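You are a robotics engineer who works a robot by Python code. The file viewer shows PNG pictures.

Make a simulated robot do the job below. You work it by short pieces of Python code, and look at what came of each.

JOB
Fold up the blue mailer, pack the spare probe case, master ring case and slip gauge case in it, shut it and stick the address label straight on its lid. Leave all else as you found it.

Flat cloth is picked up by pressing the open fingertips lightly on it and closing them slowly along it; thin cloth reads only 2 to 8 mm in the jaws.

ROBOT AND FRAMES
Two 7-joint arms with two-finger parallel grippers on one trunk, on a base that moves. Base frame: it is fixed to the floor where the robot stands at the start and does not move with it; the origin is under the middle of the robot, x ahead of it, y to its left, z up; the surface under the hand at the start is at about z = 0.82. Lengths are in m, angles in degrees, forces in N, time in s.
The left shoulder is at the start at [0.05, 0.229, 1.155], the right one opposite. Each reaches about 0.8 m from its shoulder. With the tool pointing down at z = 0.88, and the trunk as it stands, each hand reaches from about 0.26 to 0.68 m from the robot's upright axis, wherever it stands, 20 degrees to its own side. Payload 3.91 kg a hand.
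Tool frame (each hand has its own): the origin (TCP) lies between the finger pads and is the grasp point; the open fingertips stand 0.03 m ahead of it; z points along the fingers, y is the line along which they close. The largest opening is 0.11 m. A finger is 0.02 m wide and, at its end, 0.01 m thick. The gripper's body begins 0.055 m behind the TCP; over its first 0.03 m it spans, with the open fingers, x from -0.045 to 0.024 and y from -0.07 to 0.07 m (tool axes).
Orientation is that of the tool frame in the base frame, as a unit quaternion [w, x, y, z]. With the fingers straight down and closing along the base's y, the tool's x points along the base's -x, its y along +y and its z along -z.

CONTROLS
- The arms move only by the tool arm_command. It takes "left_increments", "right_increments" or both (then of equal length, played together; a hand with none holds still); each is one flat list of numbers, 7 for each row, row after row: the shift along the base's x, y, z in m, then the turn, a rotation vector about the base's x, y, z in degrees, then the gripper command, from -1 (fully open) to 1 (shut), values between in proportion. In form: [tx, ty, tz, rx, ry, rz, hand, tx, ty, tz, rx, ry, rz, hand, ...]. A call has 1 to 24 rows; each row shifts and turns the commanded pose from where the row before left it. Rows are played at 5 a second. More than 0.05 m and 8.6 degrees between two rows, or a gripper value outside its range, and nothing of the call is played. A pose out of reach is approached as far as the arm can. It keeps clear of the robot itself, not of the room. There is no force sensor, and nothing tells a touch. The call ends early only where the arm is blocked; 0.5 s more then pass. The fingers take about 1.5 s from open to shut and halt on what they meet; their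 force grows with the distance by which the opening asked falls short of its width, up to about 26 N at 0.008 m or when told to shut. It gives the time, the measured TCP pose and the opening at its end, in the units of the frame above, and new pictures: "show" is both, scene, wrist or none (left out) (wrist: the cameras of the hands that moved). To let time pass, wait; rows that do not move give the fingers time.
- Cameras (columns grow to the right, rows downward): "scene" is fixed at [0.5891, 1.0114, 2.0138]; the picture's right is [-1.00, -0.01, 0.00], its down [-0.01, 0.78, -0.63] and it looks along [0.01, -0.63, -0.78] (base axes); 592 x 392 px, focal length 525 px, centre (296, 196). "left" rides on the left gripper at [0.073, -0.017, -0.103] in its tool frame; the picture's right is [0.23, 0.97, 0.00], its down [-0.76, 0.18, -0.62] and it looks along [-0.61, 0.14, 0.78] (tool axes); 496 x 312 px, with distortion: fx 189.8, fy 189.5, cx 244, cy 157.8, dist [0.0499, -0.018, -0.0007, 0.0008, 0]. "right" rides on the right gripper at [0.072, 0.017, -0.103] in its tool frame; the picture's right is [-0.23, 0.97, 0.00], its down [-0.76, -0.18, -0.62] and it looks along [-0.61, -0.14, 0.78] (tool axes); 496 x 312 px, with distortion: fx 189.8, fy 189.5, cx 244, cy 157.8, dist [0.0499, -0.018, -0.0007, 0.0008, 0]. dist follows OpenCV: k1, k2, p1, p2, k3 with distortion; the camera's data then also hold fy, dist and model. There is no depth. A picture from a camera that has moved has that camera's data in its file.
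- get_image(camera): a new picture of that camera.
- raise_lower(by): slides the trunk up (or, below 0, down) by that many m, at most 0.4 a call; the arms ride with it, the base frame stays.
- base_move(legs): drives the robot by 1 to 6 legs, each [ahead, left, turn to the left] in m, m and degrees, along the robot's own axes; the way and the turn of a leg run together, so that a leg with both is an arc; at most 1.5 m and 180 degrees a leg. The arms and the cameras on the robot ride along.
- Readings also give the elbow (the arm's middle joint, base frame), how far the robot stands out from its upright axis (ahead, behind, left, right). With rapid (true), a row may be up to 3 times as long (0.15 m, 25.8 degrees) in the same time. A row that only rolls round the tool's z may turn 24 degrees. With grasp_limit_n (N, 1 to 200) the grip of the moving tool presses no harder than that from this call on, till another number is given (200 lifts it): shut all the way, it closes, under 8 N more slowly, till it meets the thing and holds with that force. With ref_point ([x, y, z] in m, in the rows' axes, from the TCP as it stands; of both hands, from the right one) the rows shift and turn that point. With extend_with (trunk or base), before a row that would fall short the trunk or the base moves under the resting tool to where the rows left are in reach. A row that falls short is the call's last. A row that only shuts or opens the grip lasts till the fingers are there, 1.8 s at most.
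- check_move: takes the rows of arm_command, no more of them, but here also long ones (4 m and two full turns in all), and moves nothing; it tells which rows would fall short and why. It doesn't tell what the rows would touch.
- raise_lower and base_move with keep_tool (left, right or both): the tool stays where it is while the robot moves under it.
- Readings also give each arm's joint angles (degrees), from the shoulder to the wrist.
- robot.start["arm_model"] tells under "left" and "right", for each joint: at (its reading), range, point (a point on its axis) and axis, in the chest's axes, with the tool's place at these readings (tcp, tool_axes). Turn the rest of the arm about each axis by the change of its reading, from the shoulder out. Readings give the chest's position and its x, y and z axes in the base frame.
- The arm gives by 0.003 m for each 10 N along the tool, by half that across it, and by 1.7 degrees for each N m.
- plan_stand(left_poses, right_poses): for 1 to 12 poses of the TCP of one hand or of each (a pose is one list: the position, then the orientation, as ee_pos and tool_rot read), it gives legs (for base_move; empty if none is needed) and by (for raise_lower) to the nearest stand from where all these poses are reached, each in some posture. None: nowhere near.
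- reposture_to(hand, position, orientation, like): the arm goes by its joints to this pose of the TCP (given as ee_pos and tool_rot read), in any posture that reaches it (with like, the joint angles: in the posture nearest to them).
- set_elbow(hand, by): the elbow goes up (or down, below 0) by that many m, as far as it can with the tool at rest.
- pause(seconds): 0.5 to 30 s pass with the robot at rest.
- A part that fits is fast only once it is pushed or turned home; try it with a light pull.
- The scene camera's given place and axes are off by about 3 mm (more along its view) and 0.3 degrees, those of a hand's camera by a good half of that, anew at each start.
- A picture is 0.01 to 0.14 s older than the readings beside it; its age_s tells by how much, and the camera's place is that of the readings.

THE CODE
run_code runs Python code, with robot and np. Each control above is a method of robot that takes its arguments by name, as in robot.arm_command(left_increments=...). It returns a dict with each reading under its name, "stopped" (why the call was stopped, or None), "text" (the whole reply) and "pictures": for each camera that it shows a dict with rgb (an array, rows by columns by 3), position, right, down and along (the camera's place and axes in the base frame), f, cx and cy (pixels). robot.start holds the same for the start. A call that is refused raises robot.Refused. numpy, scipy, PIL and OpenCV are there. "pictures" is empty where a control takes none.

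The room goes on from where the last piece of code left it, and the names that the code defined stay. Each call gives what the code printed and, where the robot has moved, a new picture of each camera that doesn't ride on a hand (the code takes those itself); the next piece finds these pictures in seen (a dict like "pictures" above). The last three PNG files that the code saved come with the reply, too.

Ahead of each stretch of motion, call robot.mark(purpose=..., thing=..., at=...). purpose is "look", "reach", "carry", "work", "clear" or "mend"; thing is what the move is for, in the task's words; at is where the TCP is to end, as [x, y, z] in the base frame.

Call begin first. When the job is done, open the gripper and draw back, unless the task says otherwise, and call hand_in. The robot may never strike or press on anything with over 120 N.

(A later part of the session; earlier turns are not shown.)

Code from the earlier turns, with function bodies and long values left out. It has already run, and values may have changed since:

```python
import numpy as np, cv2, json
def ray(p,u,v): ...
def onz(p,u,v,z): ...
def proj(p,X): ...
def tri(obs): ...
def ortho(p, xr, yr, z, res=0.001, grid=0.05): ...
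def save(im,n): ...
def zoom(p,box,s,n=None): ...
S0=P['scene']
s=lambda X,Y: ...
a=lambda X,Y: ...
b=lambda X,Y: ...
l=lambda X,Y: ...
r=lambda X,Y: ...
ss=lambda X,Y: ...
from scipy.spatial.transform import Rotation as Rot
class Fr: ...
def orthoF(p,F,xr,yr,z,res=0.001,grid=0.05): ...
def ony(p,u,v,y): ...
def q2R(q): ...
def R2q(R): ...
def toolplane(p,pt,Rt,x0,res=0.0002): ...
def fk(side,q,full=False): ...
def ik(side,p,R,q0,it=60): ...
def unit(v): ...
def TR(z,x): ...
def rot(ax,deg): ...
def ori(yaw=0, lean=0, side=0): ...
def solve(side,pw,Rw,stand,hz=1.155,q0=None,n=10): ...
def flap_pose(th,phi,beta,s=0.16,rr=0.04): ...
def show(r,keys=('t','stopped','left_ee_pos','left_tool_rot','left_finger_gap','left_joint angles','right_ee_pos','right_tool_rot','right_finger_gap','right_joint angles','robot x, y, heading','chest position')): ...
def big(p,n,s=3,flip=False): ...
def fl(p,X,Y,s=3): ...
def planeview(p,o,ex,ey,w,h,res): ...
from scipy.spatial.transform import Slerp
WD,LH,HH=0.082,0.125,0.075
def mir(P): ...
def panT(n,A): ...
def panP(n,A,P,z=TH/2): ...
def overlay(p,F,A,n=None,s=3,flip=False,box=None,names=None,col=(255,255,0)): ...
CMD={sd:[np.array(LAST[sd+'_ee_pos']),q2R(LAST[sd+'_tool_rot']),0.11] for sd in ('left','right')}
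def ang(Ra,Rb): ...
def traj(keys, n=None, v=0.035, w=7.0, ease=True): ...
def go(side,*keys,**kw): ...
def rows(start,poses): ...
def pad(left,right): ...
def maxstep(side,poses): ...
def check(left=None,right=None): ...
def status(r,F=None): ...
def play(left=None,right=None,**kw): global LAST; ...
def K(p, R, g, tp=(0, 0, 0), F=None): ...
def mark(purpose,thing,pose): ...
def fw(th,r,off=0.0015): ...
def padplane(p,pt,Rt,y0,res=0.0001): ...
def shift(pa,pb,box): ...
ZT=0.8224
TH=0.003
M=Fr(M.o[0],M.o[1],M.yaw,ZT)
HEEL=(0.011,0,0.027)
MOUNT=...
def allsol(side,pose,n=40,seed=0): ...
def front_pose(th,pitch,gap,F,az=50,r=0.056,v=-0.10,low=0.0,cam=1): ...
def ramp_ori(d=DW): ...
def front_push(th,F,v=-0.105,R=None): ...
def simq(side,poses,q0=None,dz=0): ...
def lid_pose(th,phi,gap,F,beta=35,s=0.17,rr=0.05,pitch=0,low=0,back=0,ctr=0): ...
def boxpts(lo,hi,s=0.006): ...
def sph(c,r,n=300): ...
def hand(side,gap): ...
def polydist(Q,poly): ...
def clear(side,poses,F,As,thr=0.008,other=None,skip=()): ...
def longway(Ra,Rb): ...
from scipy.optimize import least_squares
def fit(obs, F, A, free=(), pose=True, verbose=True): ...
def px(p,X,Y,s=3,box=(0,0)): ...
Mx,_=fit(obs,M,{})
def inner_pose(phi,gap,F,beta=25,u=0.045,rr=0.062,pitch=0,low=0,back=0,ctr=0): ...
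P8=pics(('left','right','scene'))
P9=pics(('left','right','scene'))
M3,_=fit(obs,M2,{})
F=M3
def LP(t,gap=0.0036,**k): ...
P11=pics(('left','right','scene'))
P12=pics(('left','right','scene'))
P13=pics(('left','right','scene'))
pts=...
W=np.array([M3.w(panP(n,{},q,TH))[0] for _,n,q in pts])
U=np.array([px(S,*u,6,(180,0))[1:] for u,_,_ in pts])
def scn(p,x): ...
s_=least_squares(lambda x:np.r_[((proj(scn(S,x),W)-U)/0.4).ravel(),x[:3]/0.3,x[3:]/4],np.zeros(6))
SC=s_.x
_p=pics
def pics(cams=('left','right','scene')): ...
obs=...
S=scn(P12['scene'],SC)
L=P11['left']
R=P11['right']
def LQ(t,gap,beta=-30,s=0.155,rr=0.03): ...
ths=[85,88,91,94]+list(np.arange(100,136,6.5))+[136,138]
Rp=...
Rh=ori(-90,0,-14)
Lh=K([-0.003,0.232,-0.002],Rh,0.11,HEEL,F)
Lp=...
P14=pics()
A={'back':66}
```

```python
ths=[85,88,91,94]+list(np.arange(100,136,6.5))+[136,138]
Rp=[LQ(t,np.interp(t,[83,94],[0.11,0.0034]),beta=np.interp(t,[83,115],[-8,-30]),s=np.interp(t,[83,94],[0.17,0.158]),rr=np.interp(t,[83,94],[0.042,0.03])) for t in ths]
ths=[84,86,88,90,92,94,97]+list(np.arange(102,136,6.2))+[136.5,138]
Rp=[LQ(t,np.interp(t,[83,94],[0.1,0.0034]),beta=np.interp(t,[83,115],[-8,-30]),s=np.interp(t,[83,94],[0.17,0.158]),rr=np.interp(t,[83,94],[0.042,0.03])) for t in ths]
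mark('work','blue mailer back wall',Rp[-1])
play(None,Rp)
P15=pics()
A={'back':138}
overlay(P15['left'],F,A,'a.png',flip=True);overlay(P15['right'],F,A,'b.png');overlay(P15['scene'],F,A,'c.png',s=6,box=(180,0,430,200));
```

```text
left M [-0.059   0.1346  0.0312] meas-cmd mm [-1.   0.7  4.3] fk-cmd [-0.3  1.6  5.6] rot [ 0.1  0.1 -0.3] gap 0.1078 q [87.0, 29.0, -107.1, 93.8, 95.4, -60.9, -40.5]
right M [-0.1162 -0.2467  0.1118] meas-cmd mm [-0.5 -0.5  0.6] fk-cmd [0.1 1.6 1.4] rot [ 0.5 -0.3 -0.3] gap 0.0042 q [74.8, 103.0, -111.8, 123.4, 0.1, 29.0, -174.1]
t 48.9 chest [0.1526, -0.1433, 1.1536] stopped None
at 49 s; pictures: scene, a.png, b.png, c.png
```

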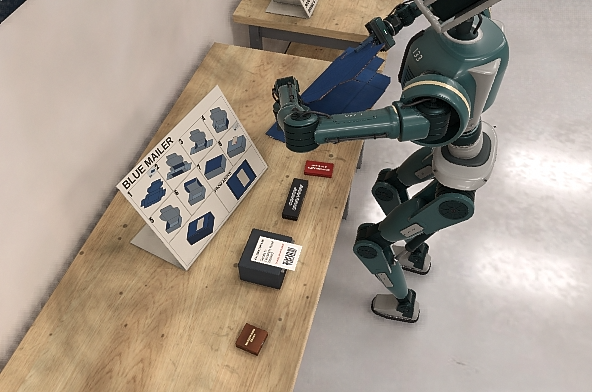

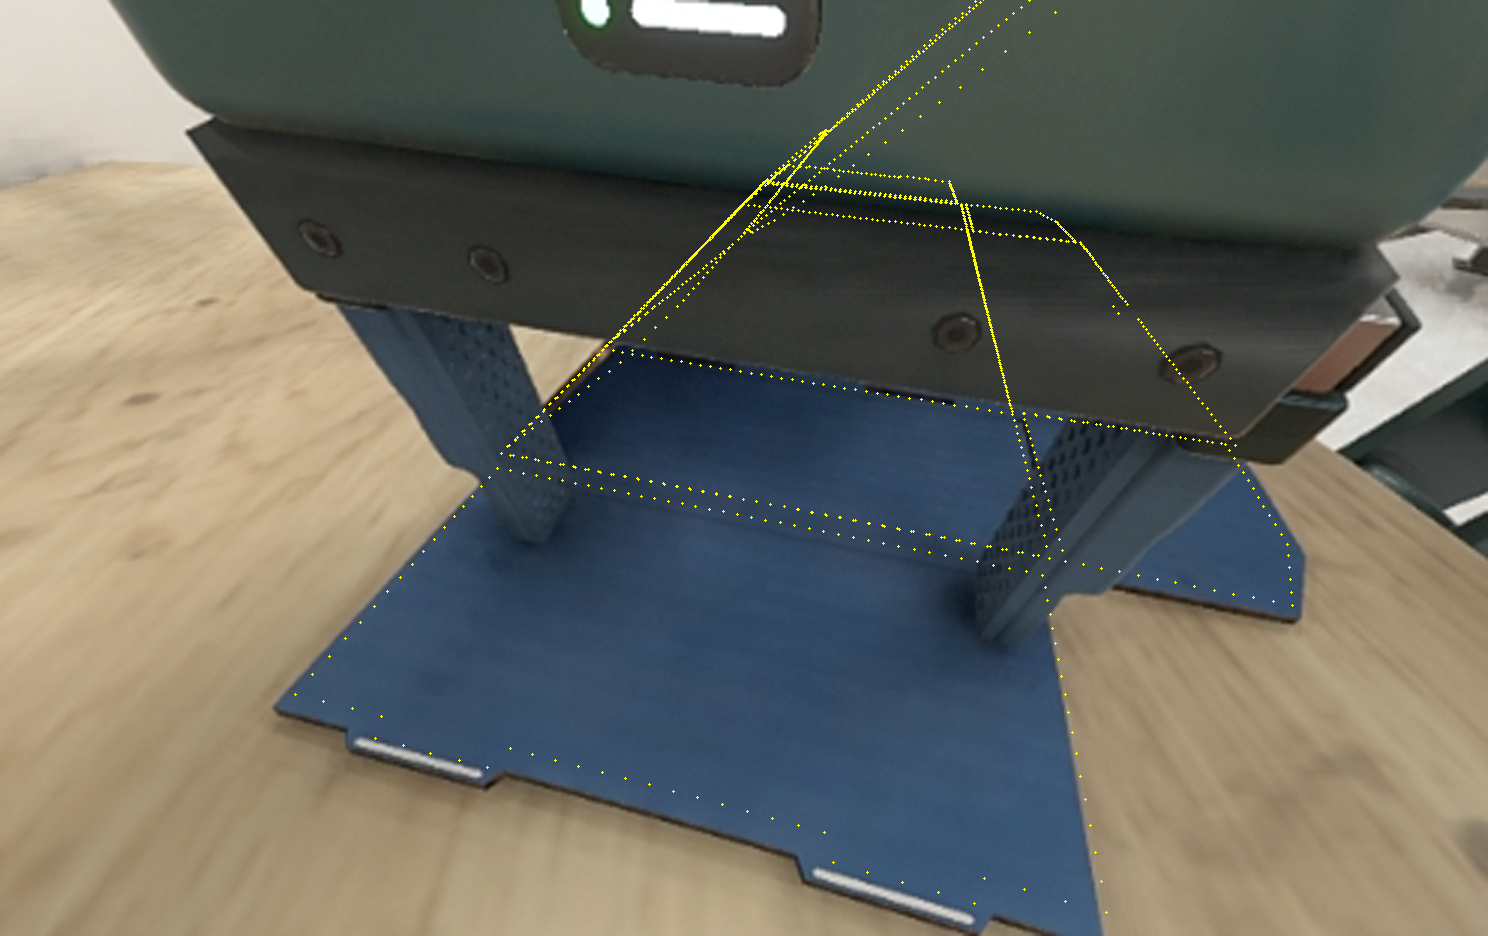

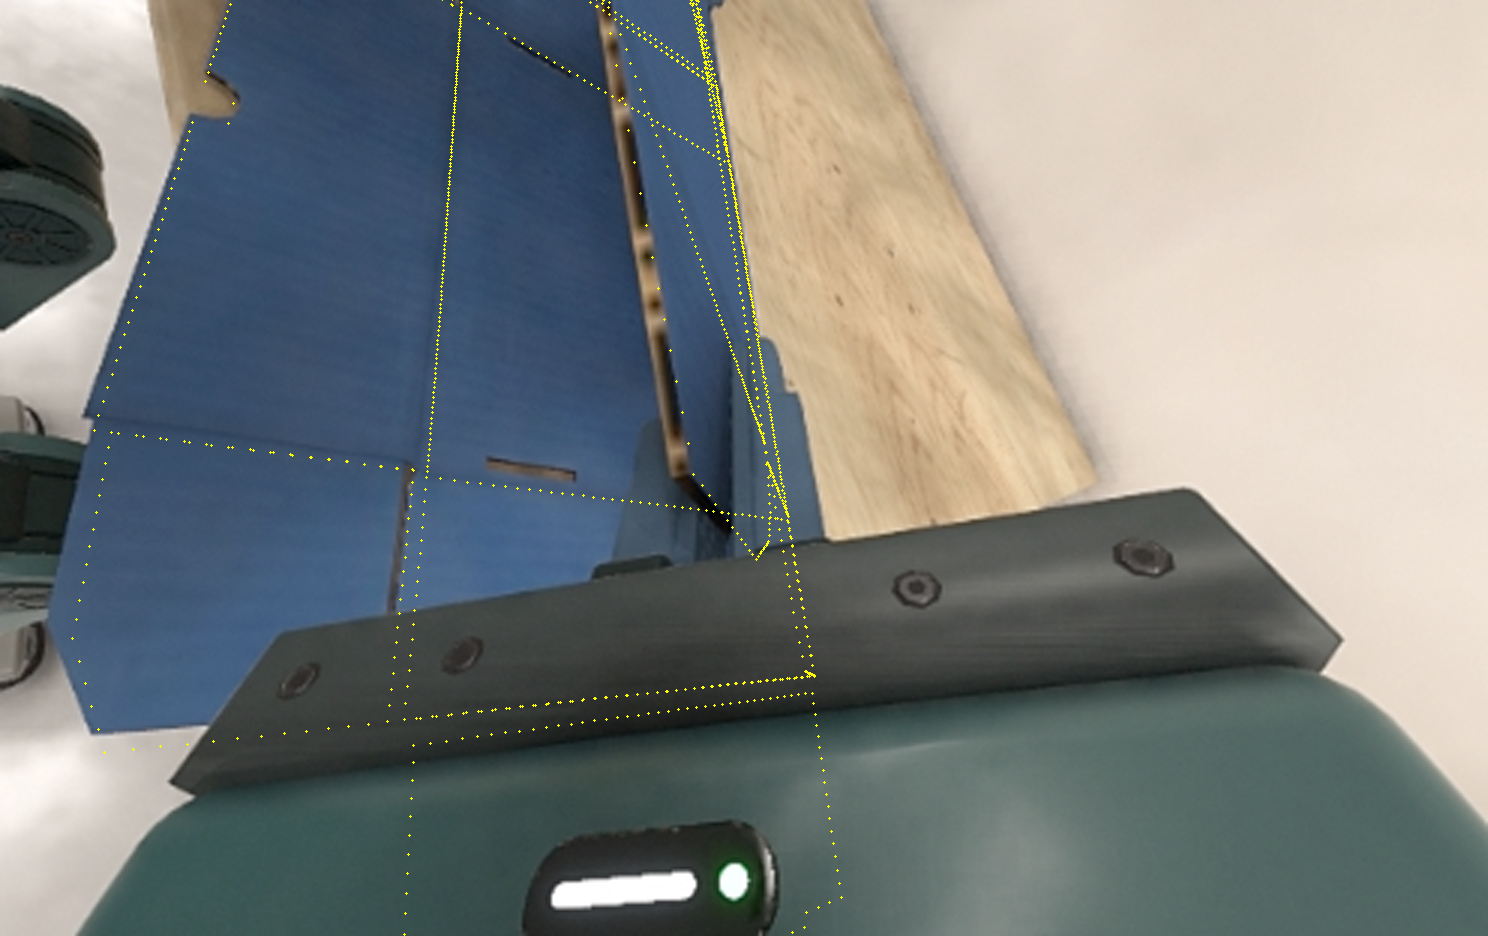

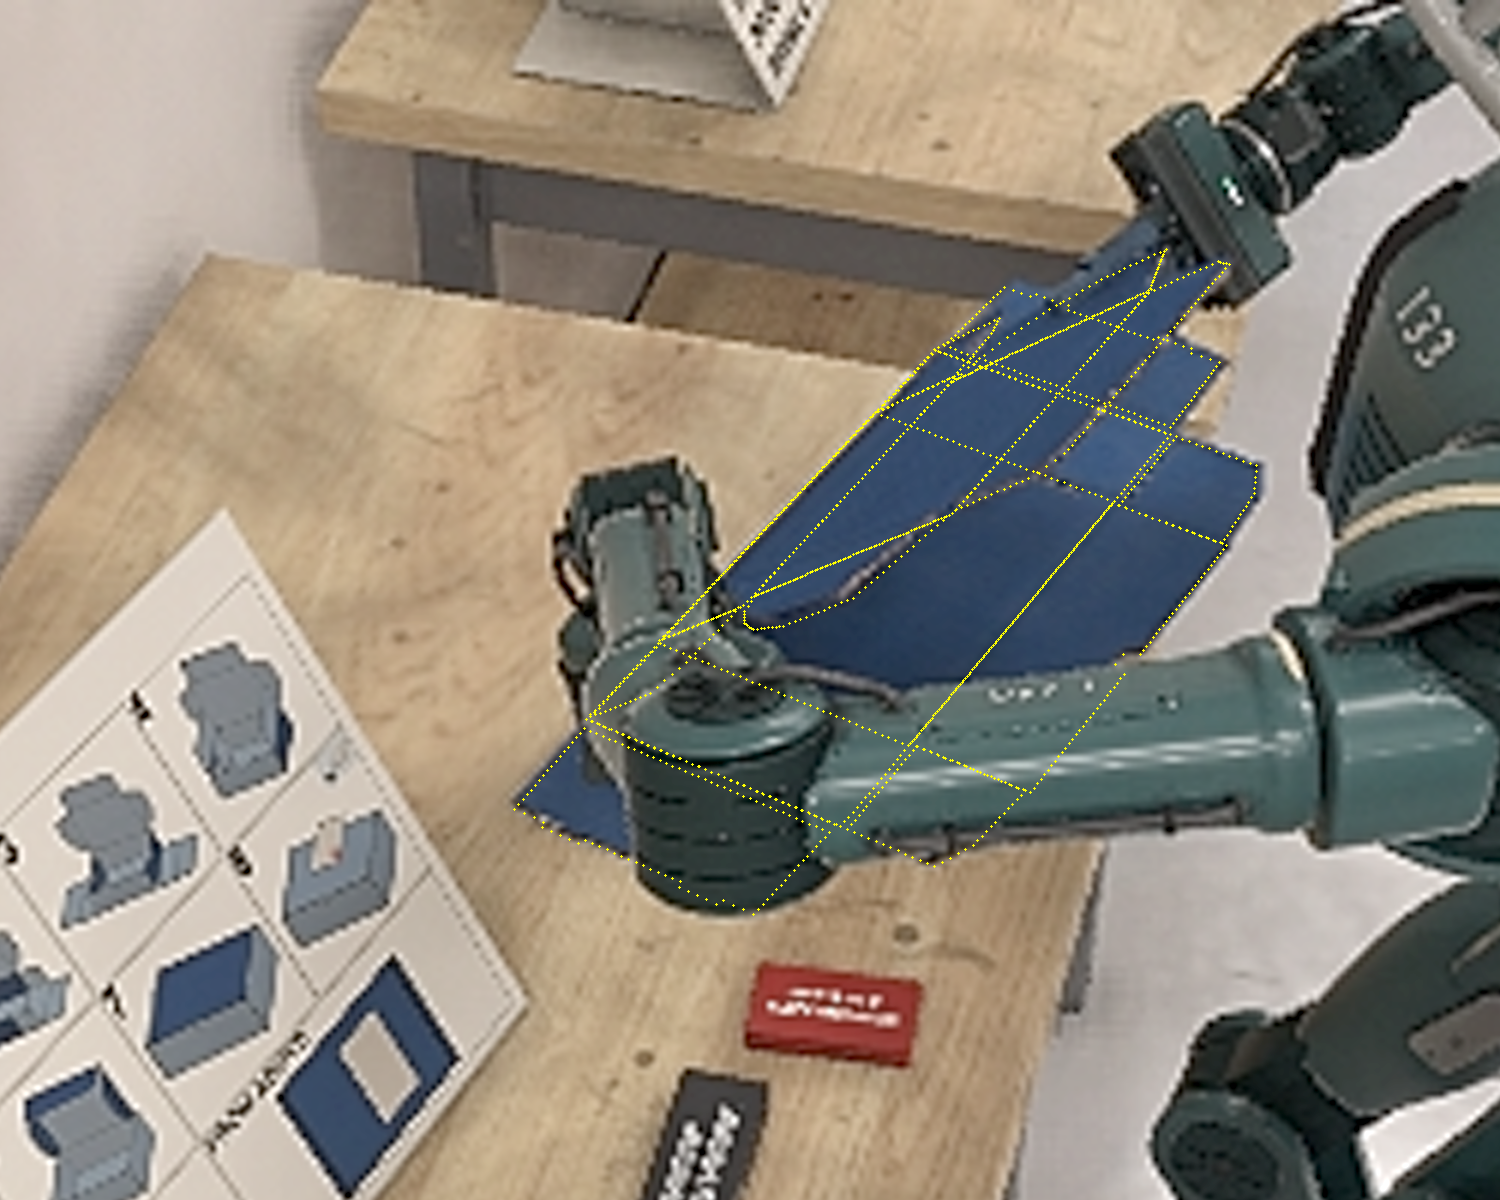

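```python
ths=[136,131,124.5,118,111.5,105,99,94,92]
Rp=[LQ(t,np.interp(t,[92,136],[0.1,0.012]),beta=np.interp(t,[92,136],[-25,-30]),s=0.158,rr=np.interp(t,[92,136],[0.04,0.03])) for t in ths]
play(None,Rp)
P16=pics()
A={'back':90}
overlay(P16['right'],F,A,'b.png');overlay(P16['scene'],F,A,'c.png',s=6,box=(180,0,430,200));
```

```text
left M [-0.059   0.1346  0.0312] meas-cmd mm [-1.   0.7  4.3] fk-cmd [-0.5  2.   3.6] rot [ 0.1  0.1 -0.3] gap 0.1078 q [86.8, 29.0, -107.2, 93.7, 95.3, -60.7, -40.5]
right M [-0.0005 -0.2634  0.1655] meas-cmd mm [-0.3 -0.4  1. ] fk-cmd [ 0.   2.2 -0.7] rot [ 0.3 -0.1  0.1] gap 0.1001 q [71.9, 80.1, -85.2, 89.5, -24.4, 64.3, -95.3]
t 51.2 chest [0.1526, -0.1439, 1.1561] stopped None
at 51 s; pictures: scene, b.png, c.png
```

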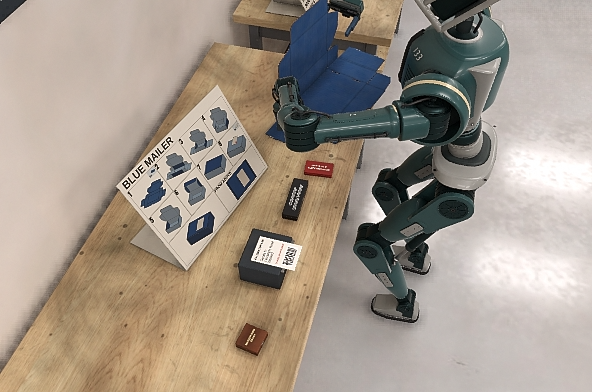

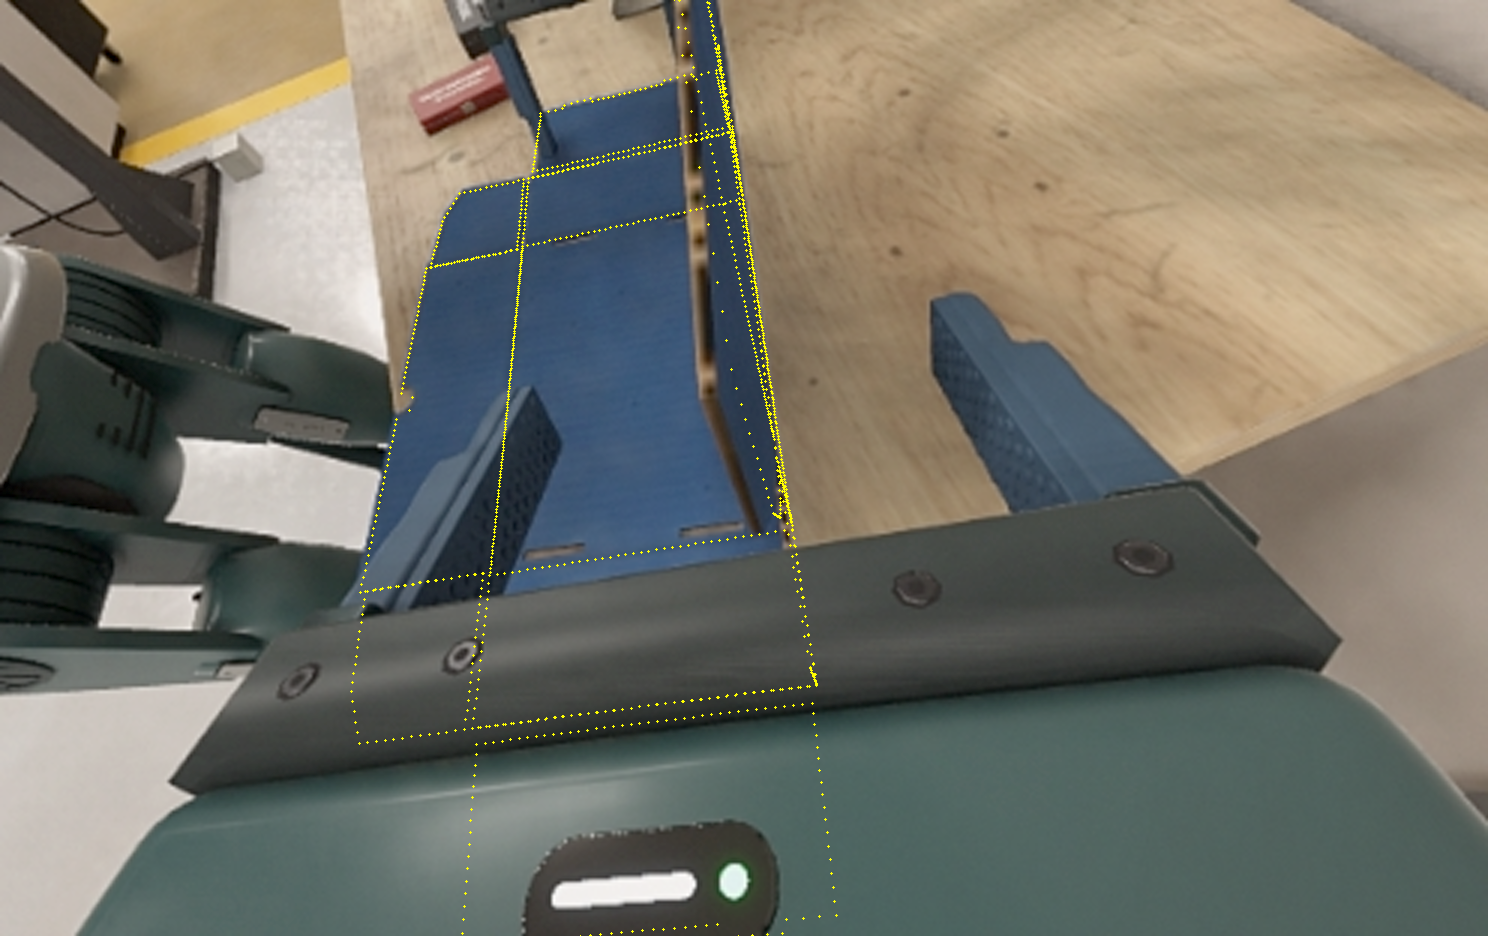

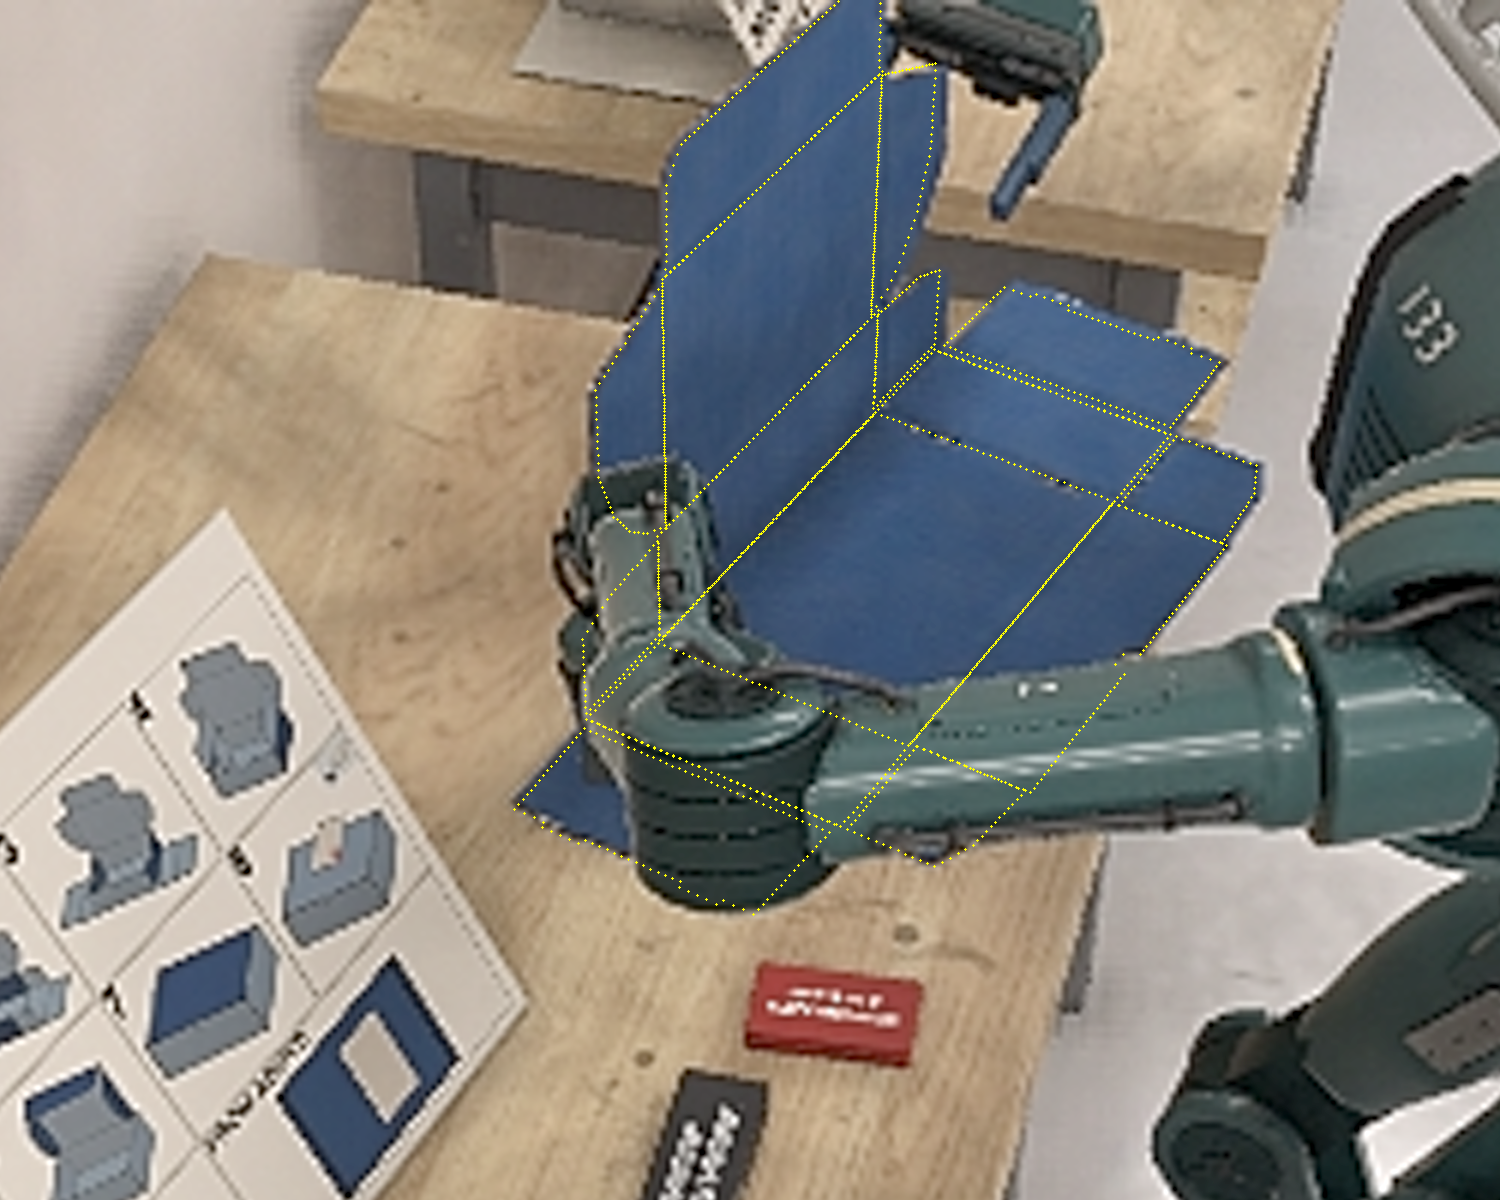

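```python
robot.mark(purpose='reach',thing='blue mailer front wall',at=[float(x) for x in F.w([-0.17,-0.11,0.0])])
r_=robot.base_move(legs=[[-0.07,0.004,-11.7]],keep_tool='both'); LAST=r_
print(r_['text']); CH=np.array(r_['chest position']); status(r_)
P17=pics()
overlay(P17['right'],F,A,'b.png');overlay(P17['left'],F,A,'a.png',flip=True);
```

```text
t: 53.4
left_ee_pos: [0.6044, -0.2296, 0.8536]
left_tool_rot: [0.06, 0.867, 0.483, -0.109]
left_finger_gap: 0.1078
left_joint angles: [86.5, 39.0, -106.9, 87.5, 98.9, -60.5, -46.0]
left_elbow: [0.5643, 0.0859, 1.1356]
right_ee_pos: [0.4668, -0.6075, 0.9878]
right_tool_rot: [-0.248, 0.73, 0.421, 0.477]
right_finger_gap: 0.1001
right_joint angles: [78.9, 45.5, -87.5, 55.3, -26.8, 75.9, -95.8]
right_elbow: [0.1066, -0.6281, 1.1169]
trunk travel left (down, up): [-0.378, 0.125]
robot x, y, heading: [0.0923, -0.1124, -30.8]
stands out: [0.643, 0.295, 0.48, 0.496]
chest position: [0.0915, -0.1103, 1.1583]
chest axes: [[0.8574, -0.5146, 0.001], [0.5146, 0.8574, -0.0001], [-0.0008, 0.0006, 1.0]]
left M [-0.059   0.1348  0.0312] meas-cmd mm [-0.9  0.8  4.3] fk-cmd [-0.6  0.   4.9] rot [-0.3  0.1 -0.4] gap 0.1078 q [86.5, 39.0, -106.9, 87.5, 98.9, -60.5, -46.0]
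right M [-0.001  -0.2632  0.1654] meas-cmd mm [-0.8 -0.2  0.9] fk-cmd [-0.8  0.5  1.2] rot [ 0.  -0.3 -0.1] gap 0.1001 q [78.9, 45.5, -87.5, 55.3, -26.8, 75.9, -95.8]
t 53.4 chest [0.0915, -0.1103, 1.1583] stopped None
at 53 s; pictures: scene, b.png, a.png
```

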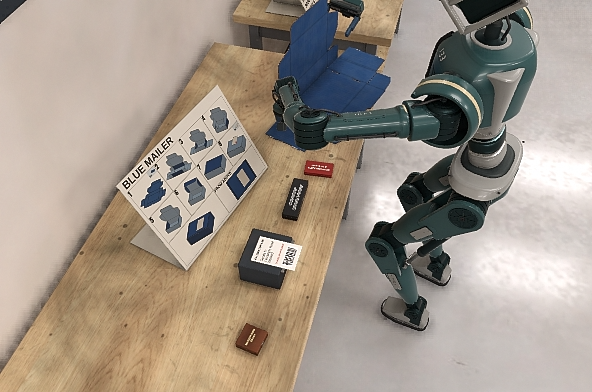

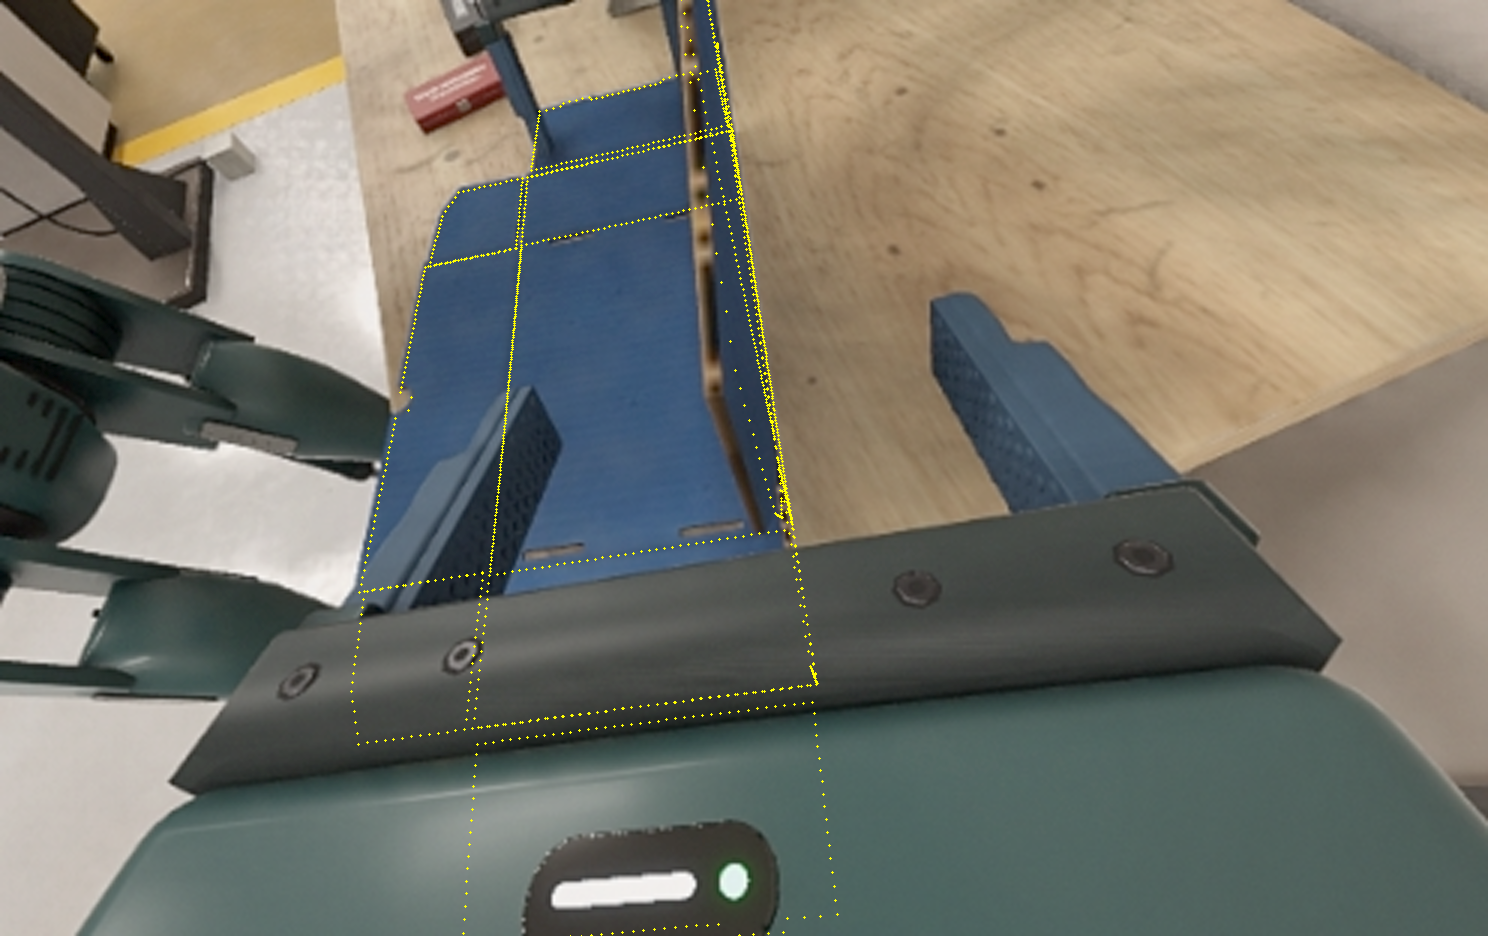

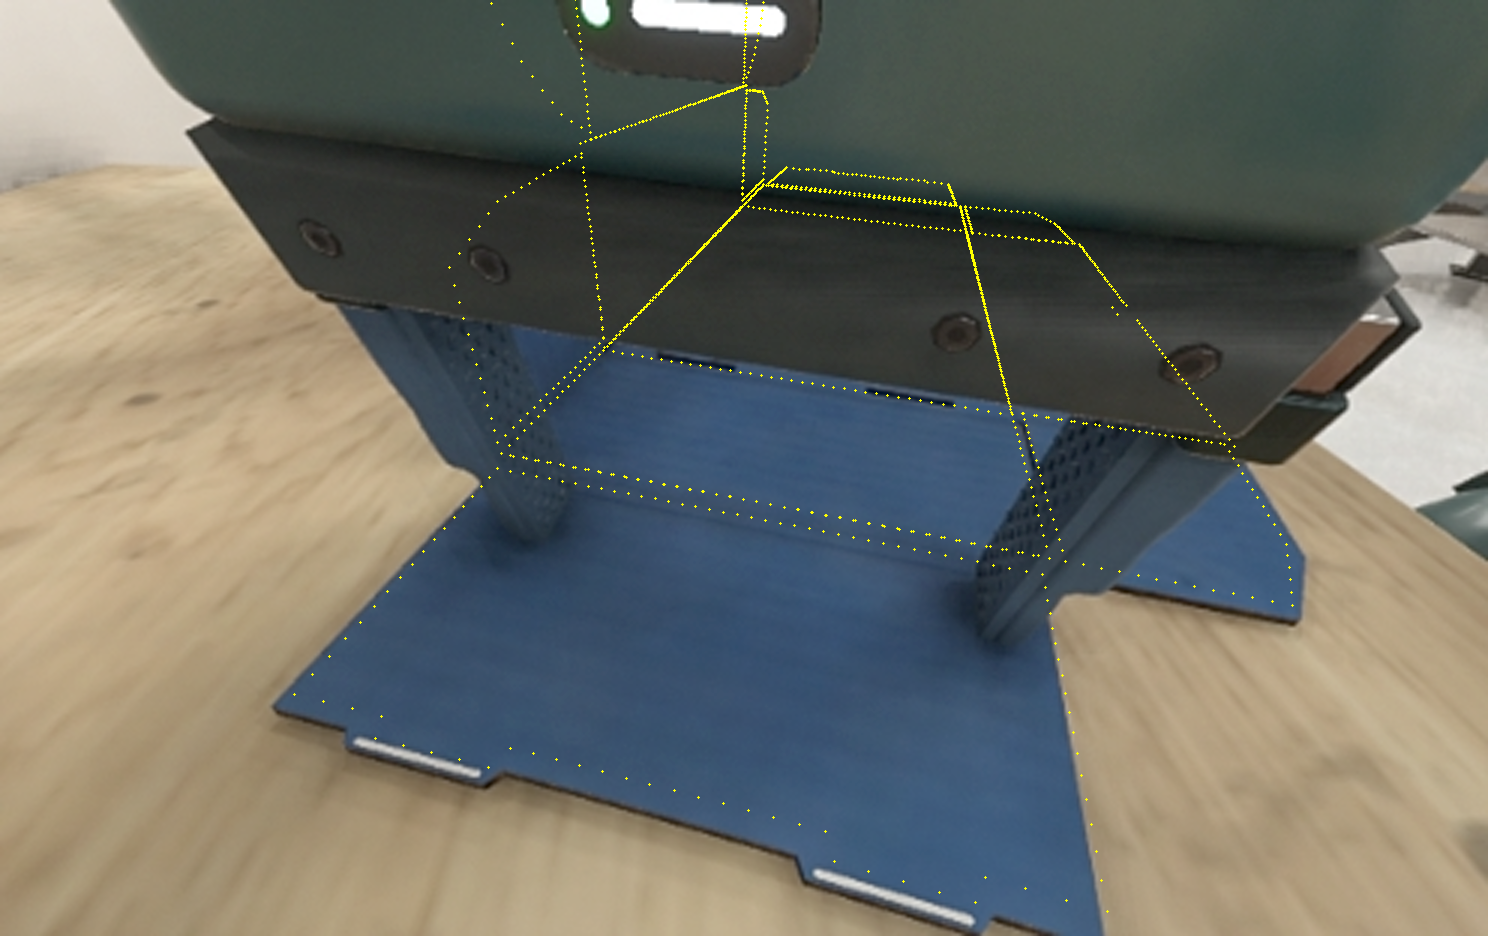

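```python
def toolof(p,c):
    m=MOUNT0[c]; C=np.stack([p['right'],p['down'],p['along']],1); R=C@TR(m[2],m[1]).T; return p['position']-R@m[0],R
MOUNT0=dict(MOUNT)
def remount(p,c,x):
    t,R=toolof(p,c); m=MOUNT0[c]; q=dict(p); C=R@Rot.from_rotvec(np.radians(x[3:])).as_matrix()@TR(m[2],m[1])
    q['position']=t+R@(m[0]+x[:3]/1000); q['right'],q['down'],q['along']=C.T; return q
# features: (cam,pic,(X,Y),flipped,point as function of dims)
L17,R17,L9,R15,L8=P17['left'],P17['right'],P9['left'],P15['right'],P8['left']
D0=dict(sv=0.120,s1=0.028,s2=0.061,ie=0.281,iw=0.076,ee=0.2,eu=0.14,WD=0.082,LH=0.125,fe=0.157,fw=0.123)
FT=[('left',L17,(274,707),1,0,lambda d:(d['iw'],d['ie'])),('left',L17,(1299,618),1,0,lambda d:(-d['eu'],d['ee'])),
('left',L17,(657,356),1,0,lambda d:(d['s2'],d['sv'])),('left',L17,(735,368),1,0,lambda d:(d['s1'],d['sv'])),('left',L17,(867,391),1,0,lambda d:(-d['s1'],d['sv'])),('left',L17,(955,404),1,0,lambda d:(-d['s2'],d['sv'])),
('right',R17,(523,555),0,0,lambda d:(-d['s2'],-d['sv'])),('right',R17,(584,547),0,0,lambda d:(-d['s1'],-d['sv'])),('right',R17,(680,533),0,0,lambda d:(d['s1'],-d['sv'])),('right',R17,(742,524),0,0,lambda d:(d['s2'],-d['sv'])),('right',R17,(539,112),0,0,lambda d:(-d['iw'],d['ie'])),
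('left',L9,(333,630),1,1,lambda d:(-d['s2'],d['sv'])),('left',L9,(466,555),1,1,lambda d:(-d['s1'],d['sv'])),('left',L9,(1456,681),1,1,lambda d:(d['s1'],-d['sv'])),('left',L9,(1358,612),1,1,lambda d:(d['s2'],-d['sv'])),('left',L9,(316,379),1,1,lambda d:(d['iw'],d['ie'])),('right',P9['right'],(697,95),0,1,lambda d:(d['eu'],-d['ee'])),
('left',L8,(243,527),1,2,lambda d:(-d['s2'],d['sv'])),('left',L8,(357,484),1,2,lambda d:(-d['s1'],d['sv'])),('left',L8,(1318,742),1,2,lambda d:(-d['s2'],-d['sv'])),('left',L8,(1210,641),1,2,lambda d:(-d['s1'],-d['sv'])),('left',L8,(217,357),1,2,lambda d:(d['iw'],d['ie'])),('right',P8['right'],(694,113),0,2,lambda d:(d['eu'],-d['ee'])),
('right',R15,(487,463),0,3,lambda d:(-d['s2'],-d['sv'])),('right',R15,(576,476),0,3,lambda d:(-d['s1'],-d['sv'])),('right',R15,(91,733),0,3,lambda d:(-d['eu'],-d['ee'])),('right',R15,(83,415),0,3,lambda d:(-d['fe'],-d['fw'])),('right',R15,(510,40),0,3,lambda d:(-d['s2'],d['sv'])),('left',P15['left'],(274,707),1,3,lambda d:(d['iw'],d['ie'])),('left',P15['left'],(1299,618),1,3,lambda d:(-d['eu'],d['ee']))]
# finger tip corners (pad face), from the first pictures' pad-plane views
FG={'right':(0.002,0.0267),'left':(0.0024,0.0249)}
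keysD=list(D0); F0=[M3,M3,Mx,M3]
def res(x,ret=False):
    xm={'left':x[:6],'right':x[6:12]}; d={k:D0[k]+x[12+i]/1000 for i,k in enumerate(keysD)}; o=12+len(keysD)
    Fs=[Fr(f.o[0]+x[o+3*i]/1000,f.o[1]+x[o+3*i+1]/1000,f.yaw+x[o+3*i+2],ZT+x[-2]/1000) for i,f in enumerate(F0)]
    out=[]
    for c,p,XY,flp_,e,fn in FT:
        q=remount(p,c,xm[c]); uv=(fl(p,*XY) if flp_ else px(p,*XY))[1:]
        out+=list((proj(q,Fs[e].w([*fn(d),TH]))[0]-uv)/0.7)
    for c in FG:
        p=P17[c]; t,R=toolof(p,c); q=remount(p,c,xm[c])
        for y in (-0.055,0.055):
            out+=list((proj(q,t+R@[0,y,0.027+x[-1]/1000])[0]-proj(p,t+R@[FG[c][0],y,FG[c][1]])[0])/0.6)
    out+=list(x[:3]/1.8)+list(x[3:6]/0.2)+list(x[6:9]/1.8)+list(x[9:12]/0.2)+list(x[12:o]/2)+[(x[-1]+x[-2])/0.4,x[-1]/1.5]
    return (xm,d,Fs) if ret else np.array(out)
s_=least_squares(res,np.zeros(12+len(D0)+12+2)); xm,d,Fs=res(s_.x,True)
print({k:v.round(2) for k,v in xm.items()}); print({k:round(v,4) for k,v in d.items()}); print([(M3.l(f.o).round(4),round(f.yaw-M3.yaw,2)) for f in Fs], s_.x[-2:]); print(np.abs(s_.fun).max(), s_.fun[:2*len(FT)].round(1))
```

```text
{'left': array([-1.27,  0.14,  2.51,  0.02, -0.19,  0.05]), 'right': array([-1.87, -0.06,  0.41,  0.03,  0.33, -0.01])}
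{'sv': np.float64(0.1195), 's1': np.float64(0.0264), 's2': np.float64(0.0599), 'ie': np.float64(0.2806), 'iw': np.float64(0.0755), 'ee': np.float64(0.1997), 'eu': np.float64(0.138), 'WD': np.float64(0.082), 'LH': np.float64(0.125), 'fe': np.float64(0.1559), 'fw': np.float64(0.1235)}
[(array([-0.0019,  0.0026, -0.002 ]), np.float64(-0.51)), (array([ 0.0026,  0.0019, -0.002 ]), np.float64(-0.18)), (array([ 0.036 ,  0.0594, -0.002 ]), np.float64(5.47)), (array([-0.0016,  0.0025, -0.002 ]), np.float64(-0.53))] [-2.0313747   1.57278882]
1.6416422959503991 [-0.2 -0.3 -0.4  0.   0.1  0.5 -0.2  0.1  0.4  1.   0.2  0.5  0.2  0.3
 -0.4 -0.1 -0.3 -0.2  0.1 -0.3  1.2 -0.3 -1.  -0.6  0.8  0.5  0.3 -1.
 -0.1  0.1 -0.2 -0.5 -1.4  0.3  0.6 -0.7  0.4  1.1  0.9  0.  -1.6  0.2
 -0.5  0.1  0.4 -0.6 -0.1 -0.4  0.3 -0.   0.1  0.3 -0.1 -0.1 -1.4 -0.8
  0.3  0.2  0.4  0.2]
at 53 s; pictures: none, as the robot has not moved
```

```python
for c in ('left','right'):
    m=MOUNT0[c]; C=Rot.from_rotvec(np.radians(xm[c][3:])).as_matrix()@TR(m[2],m[1]); MOUNT[c]=(m[0]+xm[c][:3]/1000,C[:,0],C[:,2])
ZT=0.8205; M=Fr(M.o[0],M.o[1],M.yaw,ZT); F=Fr(Fs[0].o[0],Fs[0].o[1],Fs[0].yaw,ZT)
HEEL=(0.0095,0,0.0285); TOE=(-0.0095,0,0.0285); TIP=(0,0,0.0285)
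CMD['left'][0]=CMD['left'][0]+M.d([0,0.0004,-0.0016])
def hand(side,gap):
    h=gap/2; cy=0.017 if side=='right' else -0.017
    f=np.vstack([boxpts([-0.0095,h,0],[0.0095,h+0.0095,0.0285],0.004),boxpts([-0.012,h,-0.043],[0.012,h+0.014,0],0.005),boxpts([-0.013,h,-0.055],[0.013,h+0.017,-0.043],0.005)])
    return {'f+':f,'f-':f*[1,-1,1],'body':np.vstack([boxpts([-0.024,-0.065,-0.11],[0.024,0.065,-0.055]),boxpts([-0.045,-0.03,-0.11],[-0.024,0.03,-0.065])]),
      'cam':np.vstack([sph([0.083,cy,-0.113],0.021,100),boxpts([0.03,cy-0.005,-0.13],[0.08,cy+0.005,-0.115])]),'wrist':np.vstack([sph([0,0,-0.19],0.058),sph([0,0,-0.135],0.045)])}
def tipsup(R,n,gap=0,which=(1,-1)):
    # fingertip corner that sticks out most against the normal n
    C=np.array([[x,s*(gap/2+y),0.0285-(0.0015 if y else 0)] for x in(-0.0095,0.0095) for y in (0,0.008) for s in which])
    return ((C-TIP)@R.T@(-n)).max()
def front_push(th,F,v=-0.108):
    R=ramp_ori(unit([np.interp(th,[0,60,136],[0.42,0.36,0.2]),np.interp(th,[0,40,136],[0.4,0.4,0.2]),-0.83]))
    n=-R[:,0]; dn=np.array([n[2],0,-n[0]]); lam=np.degrees(np.arcsin(n[2]))
    t=np.radians(th); rad=np.array([-np.cos(t),0,np.sin(t)]); out=np.array([-np.sin(t),0,-np.cos(t)])
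    h=np.array([-WD,v,TH/2]); edge=h+0.074*rad+TH/2*out
    if th<90-lam: return K(edge+np.interp(th,[0,45,90-lam],[0.022,0.018,0.016])*dn,R,0,TOE,F)
    c=h+0.058*rad+TH/2*out; e=tipsup(R,-out*-1) if False else (((np.array([[x,y,0.0285] for x in(-0.0095,0.0095) for y in(-0.008,0.008)])-TOE)@R.T)@(-out)).max()
    return K(c+e*out,R,0,TOE,F)
ths=[0,3,8,15,24,34,45,56,67,78,89,100,111,121,129,134,136]
arc=[front_push(t,F) for t in ths]
Lh=K([0.002,0.055,-0.003],ori(0,8),0.09,HEEL,F)
Lp=go('left',K([-0.006,0.225,0.014],ori(-86,0,-13),0.108,HEEL,F),K([-0.012,0.13,0.04],ori(-42,6,-6),0.1,HEEL,F),K([0.002,0.055,0.014],ori(0,8),0.09,HEEL,F),Lh,w=8)
R0_=CMD['right'][1]; Rq=arc[0][1]; sl=lambda t,a=R0_,b=Rq:Slerp([0,1],Rot.from_matrix([a,b]))(t).as_matrix(); print(ang(R0_,Rq),F.l(CMD['right'][0]),F.l(arc[0][0]))
Rp=go('right',(F.w([0.065,-0.215,0.17]),sl(0.03),0.09),(F.w([-0.07,-0.215,0.135]),sl(0.45),0.04),(F.w([-0.19,-0.135,0.05]),sl(0.92),0.0),(arc[0][0]+F.d([-0.012,0,0]),Rq,0),arc[0],w=8.2,v=0.045)
A={'back':90}
clear('left',Lp,F,A,0.015,Rp,skip=('table','base','iL','tL','sL')); clear('right',Rp,F,A,0.015,Lp)
As=[{'back':90,'front':t} for t in ths]
clear('right',arc,F,As,0.015,[Lh]); clear('left',[Lh]*len(As),F,As,0.015,skip=('table','base','sL'))
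check(Lp,Rp); check(Lp,Rp+arc)
for x in simq('right',Rp+arc)[::4]: print(x)
```

```text
114.4610941594676 [ 0.07970139 -0.16726715  0.16637208] [-0.16636474 -0.11925847 -0.00055788]
   left clear
   right ('f+', 'fR') rows 2 - 2 min (2, 10)
   right ('f+', 'front') rows 15 - 17 min (17, -1)
   right ('f+', 'eFR') rows 15 - 17 min (17, 4)
   right ('f-', 'front') rows 15 - 17 min (17, -1)
   right ('f-', 'eFR') rows 15 - 17 min (17, -1)
   right ('f+', 'front') rows 0 - 16 min (0, -1)
   right ('f+', 'eFR') rows 0 - 16 min (0, 4)
   right ('f-', 'front') rows 0 - 16 min (0, -1)
   right ('f-', 'eFR') rows 0 - 16 min (0, -1)
   left clear
18 rows {'left': (np.float64(0.0196), np.float64(7.68)), 'right': (np.float64(0.0366), np.float64(7.57))}
every row is in reach
35 rows {'left': (np.float64(0.0196), np.float64(7.68)), 'right': (np.float64(0.0366), np.float64(7.57))}
every row is in reach
(array([ 79.,  47., -88.,  53., -27.,  79., -98.]), 0.0, array([-0.31, -0.46,  0.3 ]))
(array([  81.,   64.,  -88.,   78.,  -39.,   75., -113.]), 0.0, array([-0.39, -0.51,  0.31]))
(array([  80.,   77.,  -90.,  107.,  -58.,   60., -123.]), 0.0, array([-0.46, -0.54,  0.32]))
(array([  76.,   84.,  -96.,  135.,  -97.,   45., -115.]), 0.0001, array([-0.49, -0.54,  0.32]))
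(array([  60.,   71., -105.,  136., -157.,   42.,  -95.]), 0.0, array([-0.44, -0.53,  0.27]))
(array([  63.,   71., -104.,  136., -151.,   42.,  -98.]), 0.0002, array([-0.44, -0.53,  0.28]))
(array([  73.,   72., -102.,  137., -133.,   46., -106.]), 0.0, array([-0.43, -0.53,  0.3 ]))
(array([  81.,   65.,  -99.,  129., -116.,   55., -111.]), 0.0, array([-0.39, -0.51,  0.31]))
(array([  83.,   56.,  -99.,  118., -108.,   60., -115.]), 0.0, array([-0.35, -0.49,  0.31]))
at 53 s; pictures: scene
```

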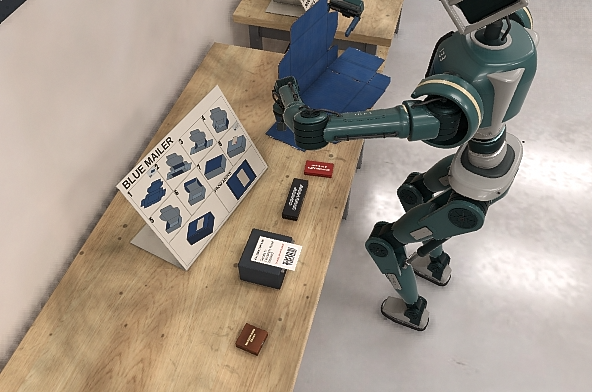

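```python
arc=[front_push(t,F,v=-0.097) for t in ths]
Rp=go('right',(F.w([0.07,-0.222,0.172]),sl(0.02),0.09),(F.w([-0.07,-0.22,0.135]),sl(0.45),0.04),(F.w([-0.192,-0.13,0.05]),sl(0.92),0.0),(arc[0][0]+F.d([-0.014,0,0]),Rq,0),(arc[0][0]+F.d([-0.003,0,0]),Rq,0),n=18)
Lp=go('left',K([-0.006,0.225,0.014],ori(-86,0,-13),0.108,HEEL,F),K([-0.012,0.13,0.04],ori(-42,6,-6),0.1,HEEL,F),K([0.002,0.055,0.014],ori(0,8),0.09,HEEL,F),Lh,w=8)
clear('right',Rp,F,A,0.015,Lp); clear('right',arc,F,As,0.015,[Lh])
mark('reach','blue mailer front wall',Rp[-1])
play(Lp,Rp)
P18=pics()
overlay(P18['right'],F,A,'b.png',flip=True);overlay(P18['left'],F,A,'a.png',flip=True);
```

```text
right ('f+', 'front') rows 15 - 17 min (17, 1)
   right ('f-', 'front') rows 15 - 17 min (17, -1)
   right ('f-', 'eFR') rows 16 - 17 min (17, 2)
   right ('f+', 'eFR') rows 17 - 17 min (17, 14)
   right ('f+', 'front') rows 0 - 16 min (0, -1)
   right ('f+', 'eFR') rows 0 - 4 min (0, 14)
   right ('f+', 'table') rows 0 - 3 min (3, 13)
   right ('f-', 'front') rows 0 - 16 min (0, -1)
   right ('f-', 'eFR') rows 0 - 16 min (2, 0)
   right ('f-', 'table') rows 2 - 4 min (3, 14)
left M [-0.0585 -0.038   0.0337] meas-cmd mm [-0.2 -1.3  7.2] fk-cmd [-1.1 -0.6 14.6] rot [ 0.  -0.4 -0.3] gap 0.0895 q [91.2, 6.1, -112.6, 76.2, 88.4, -65.5, 70.6]
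right M [-0.2444 -0.1886 -0.0011] meas-cmd mm [ 0.7 -0.1 -0.5] fk-cmd [0.1 0.1 7.7] rot [0.4 0.  0.3] gap 0.0001 q [61.3, 68.8, -103.6, 135.7, -153.8, 43.1, -95.5]
t 57.4 chest [0.0908, -0.1113, 1.1506] stopped None
at 57 s; pictures: scene, b.png, a.png
```

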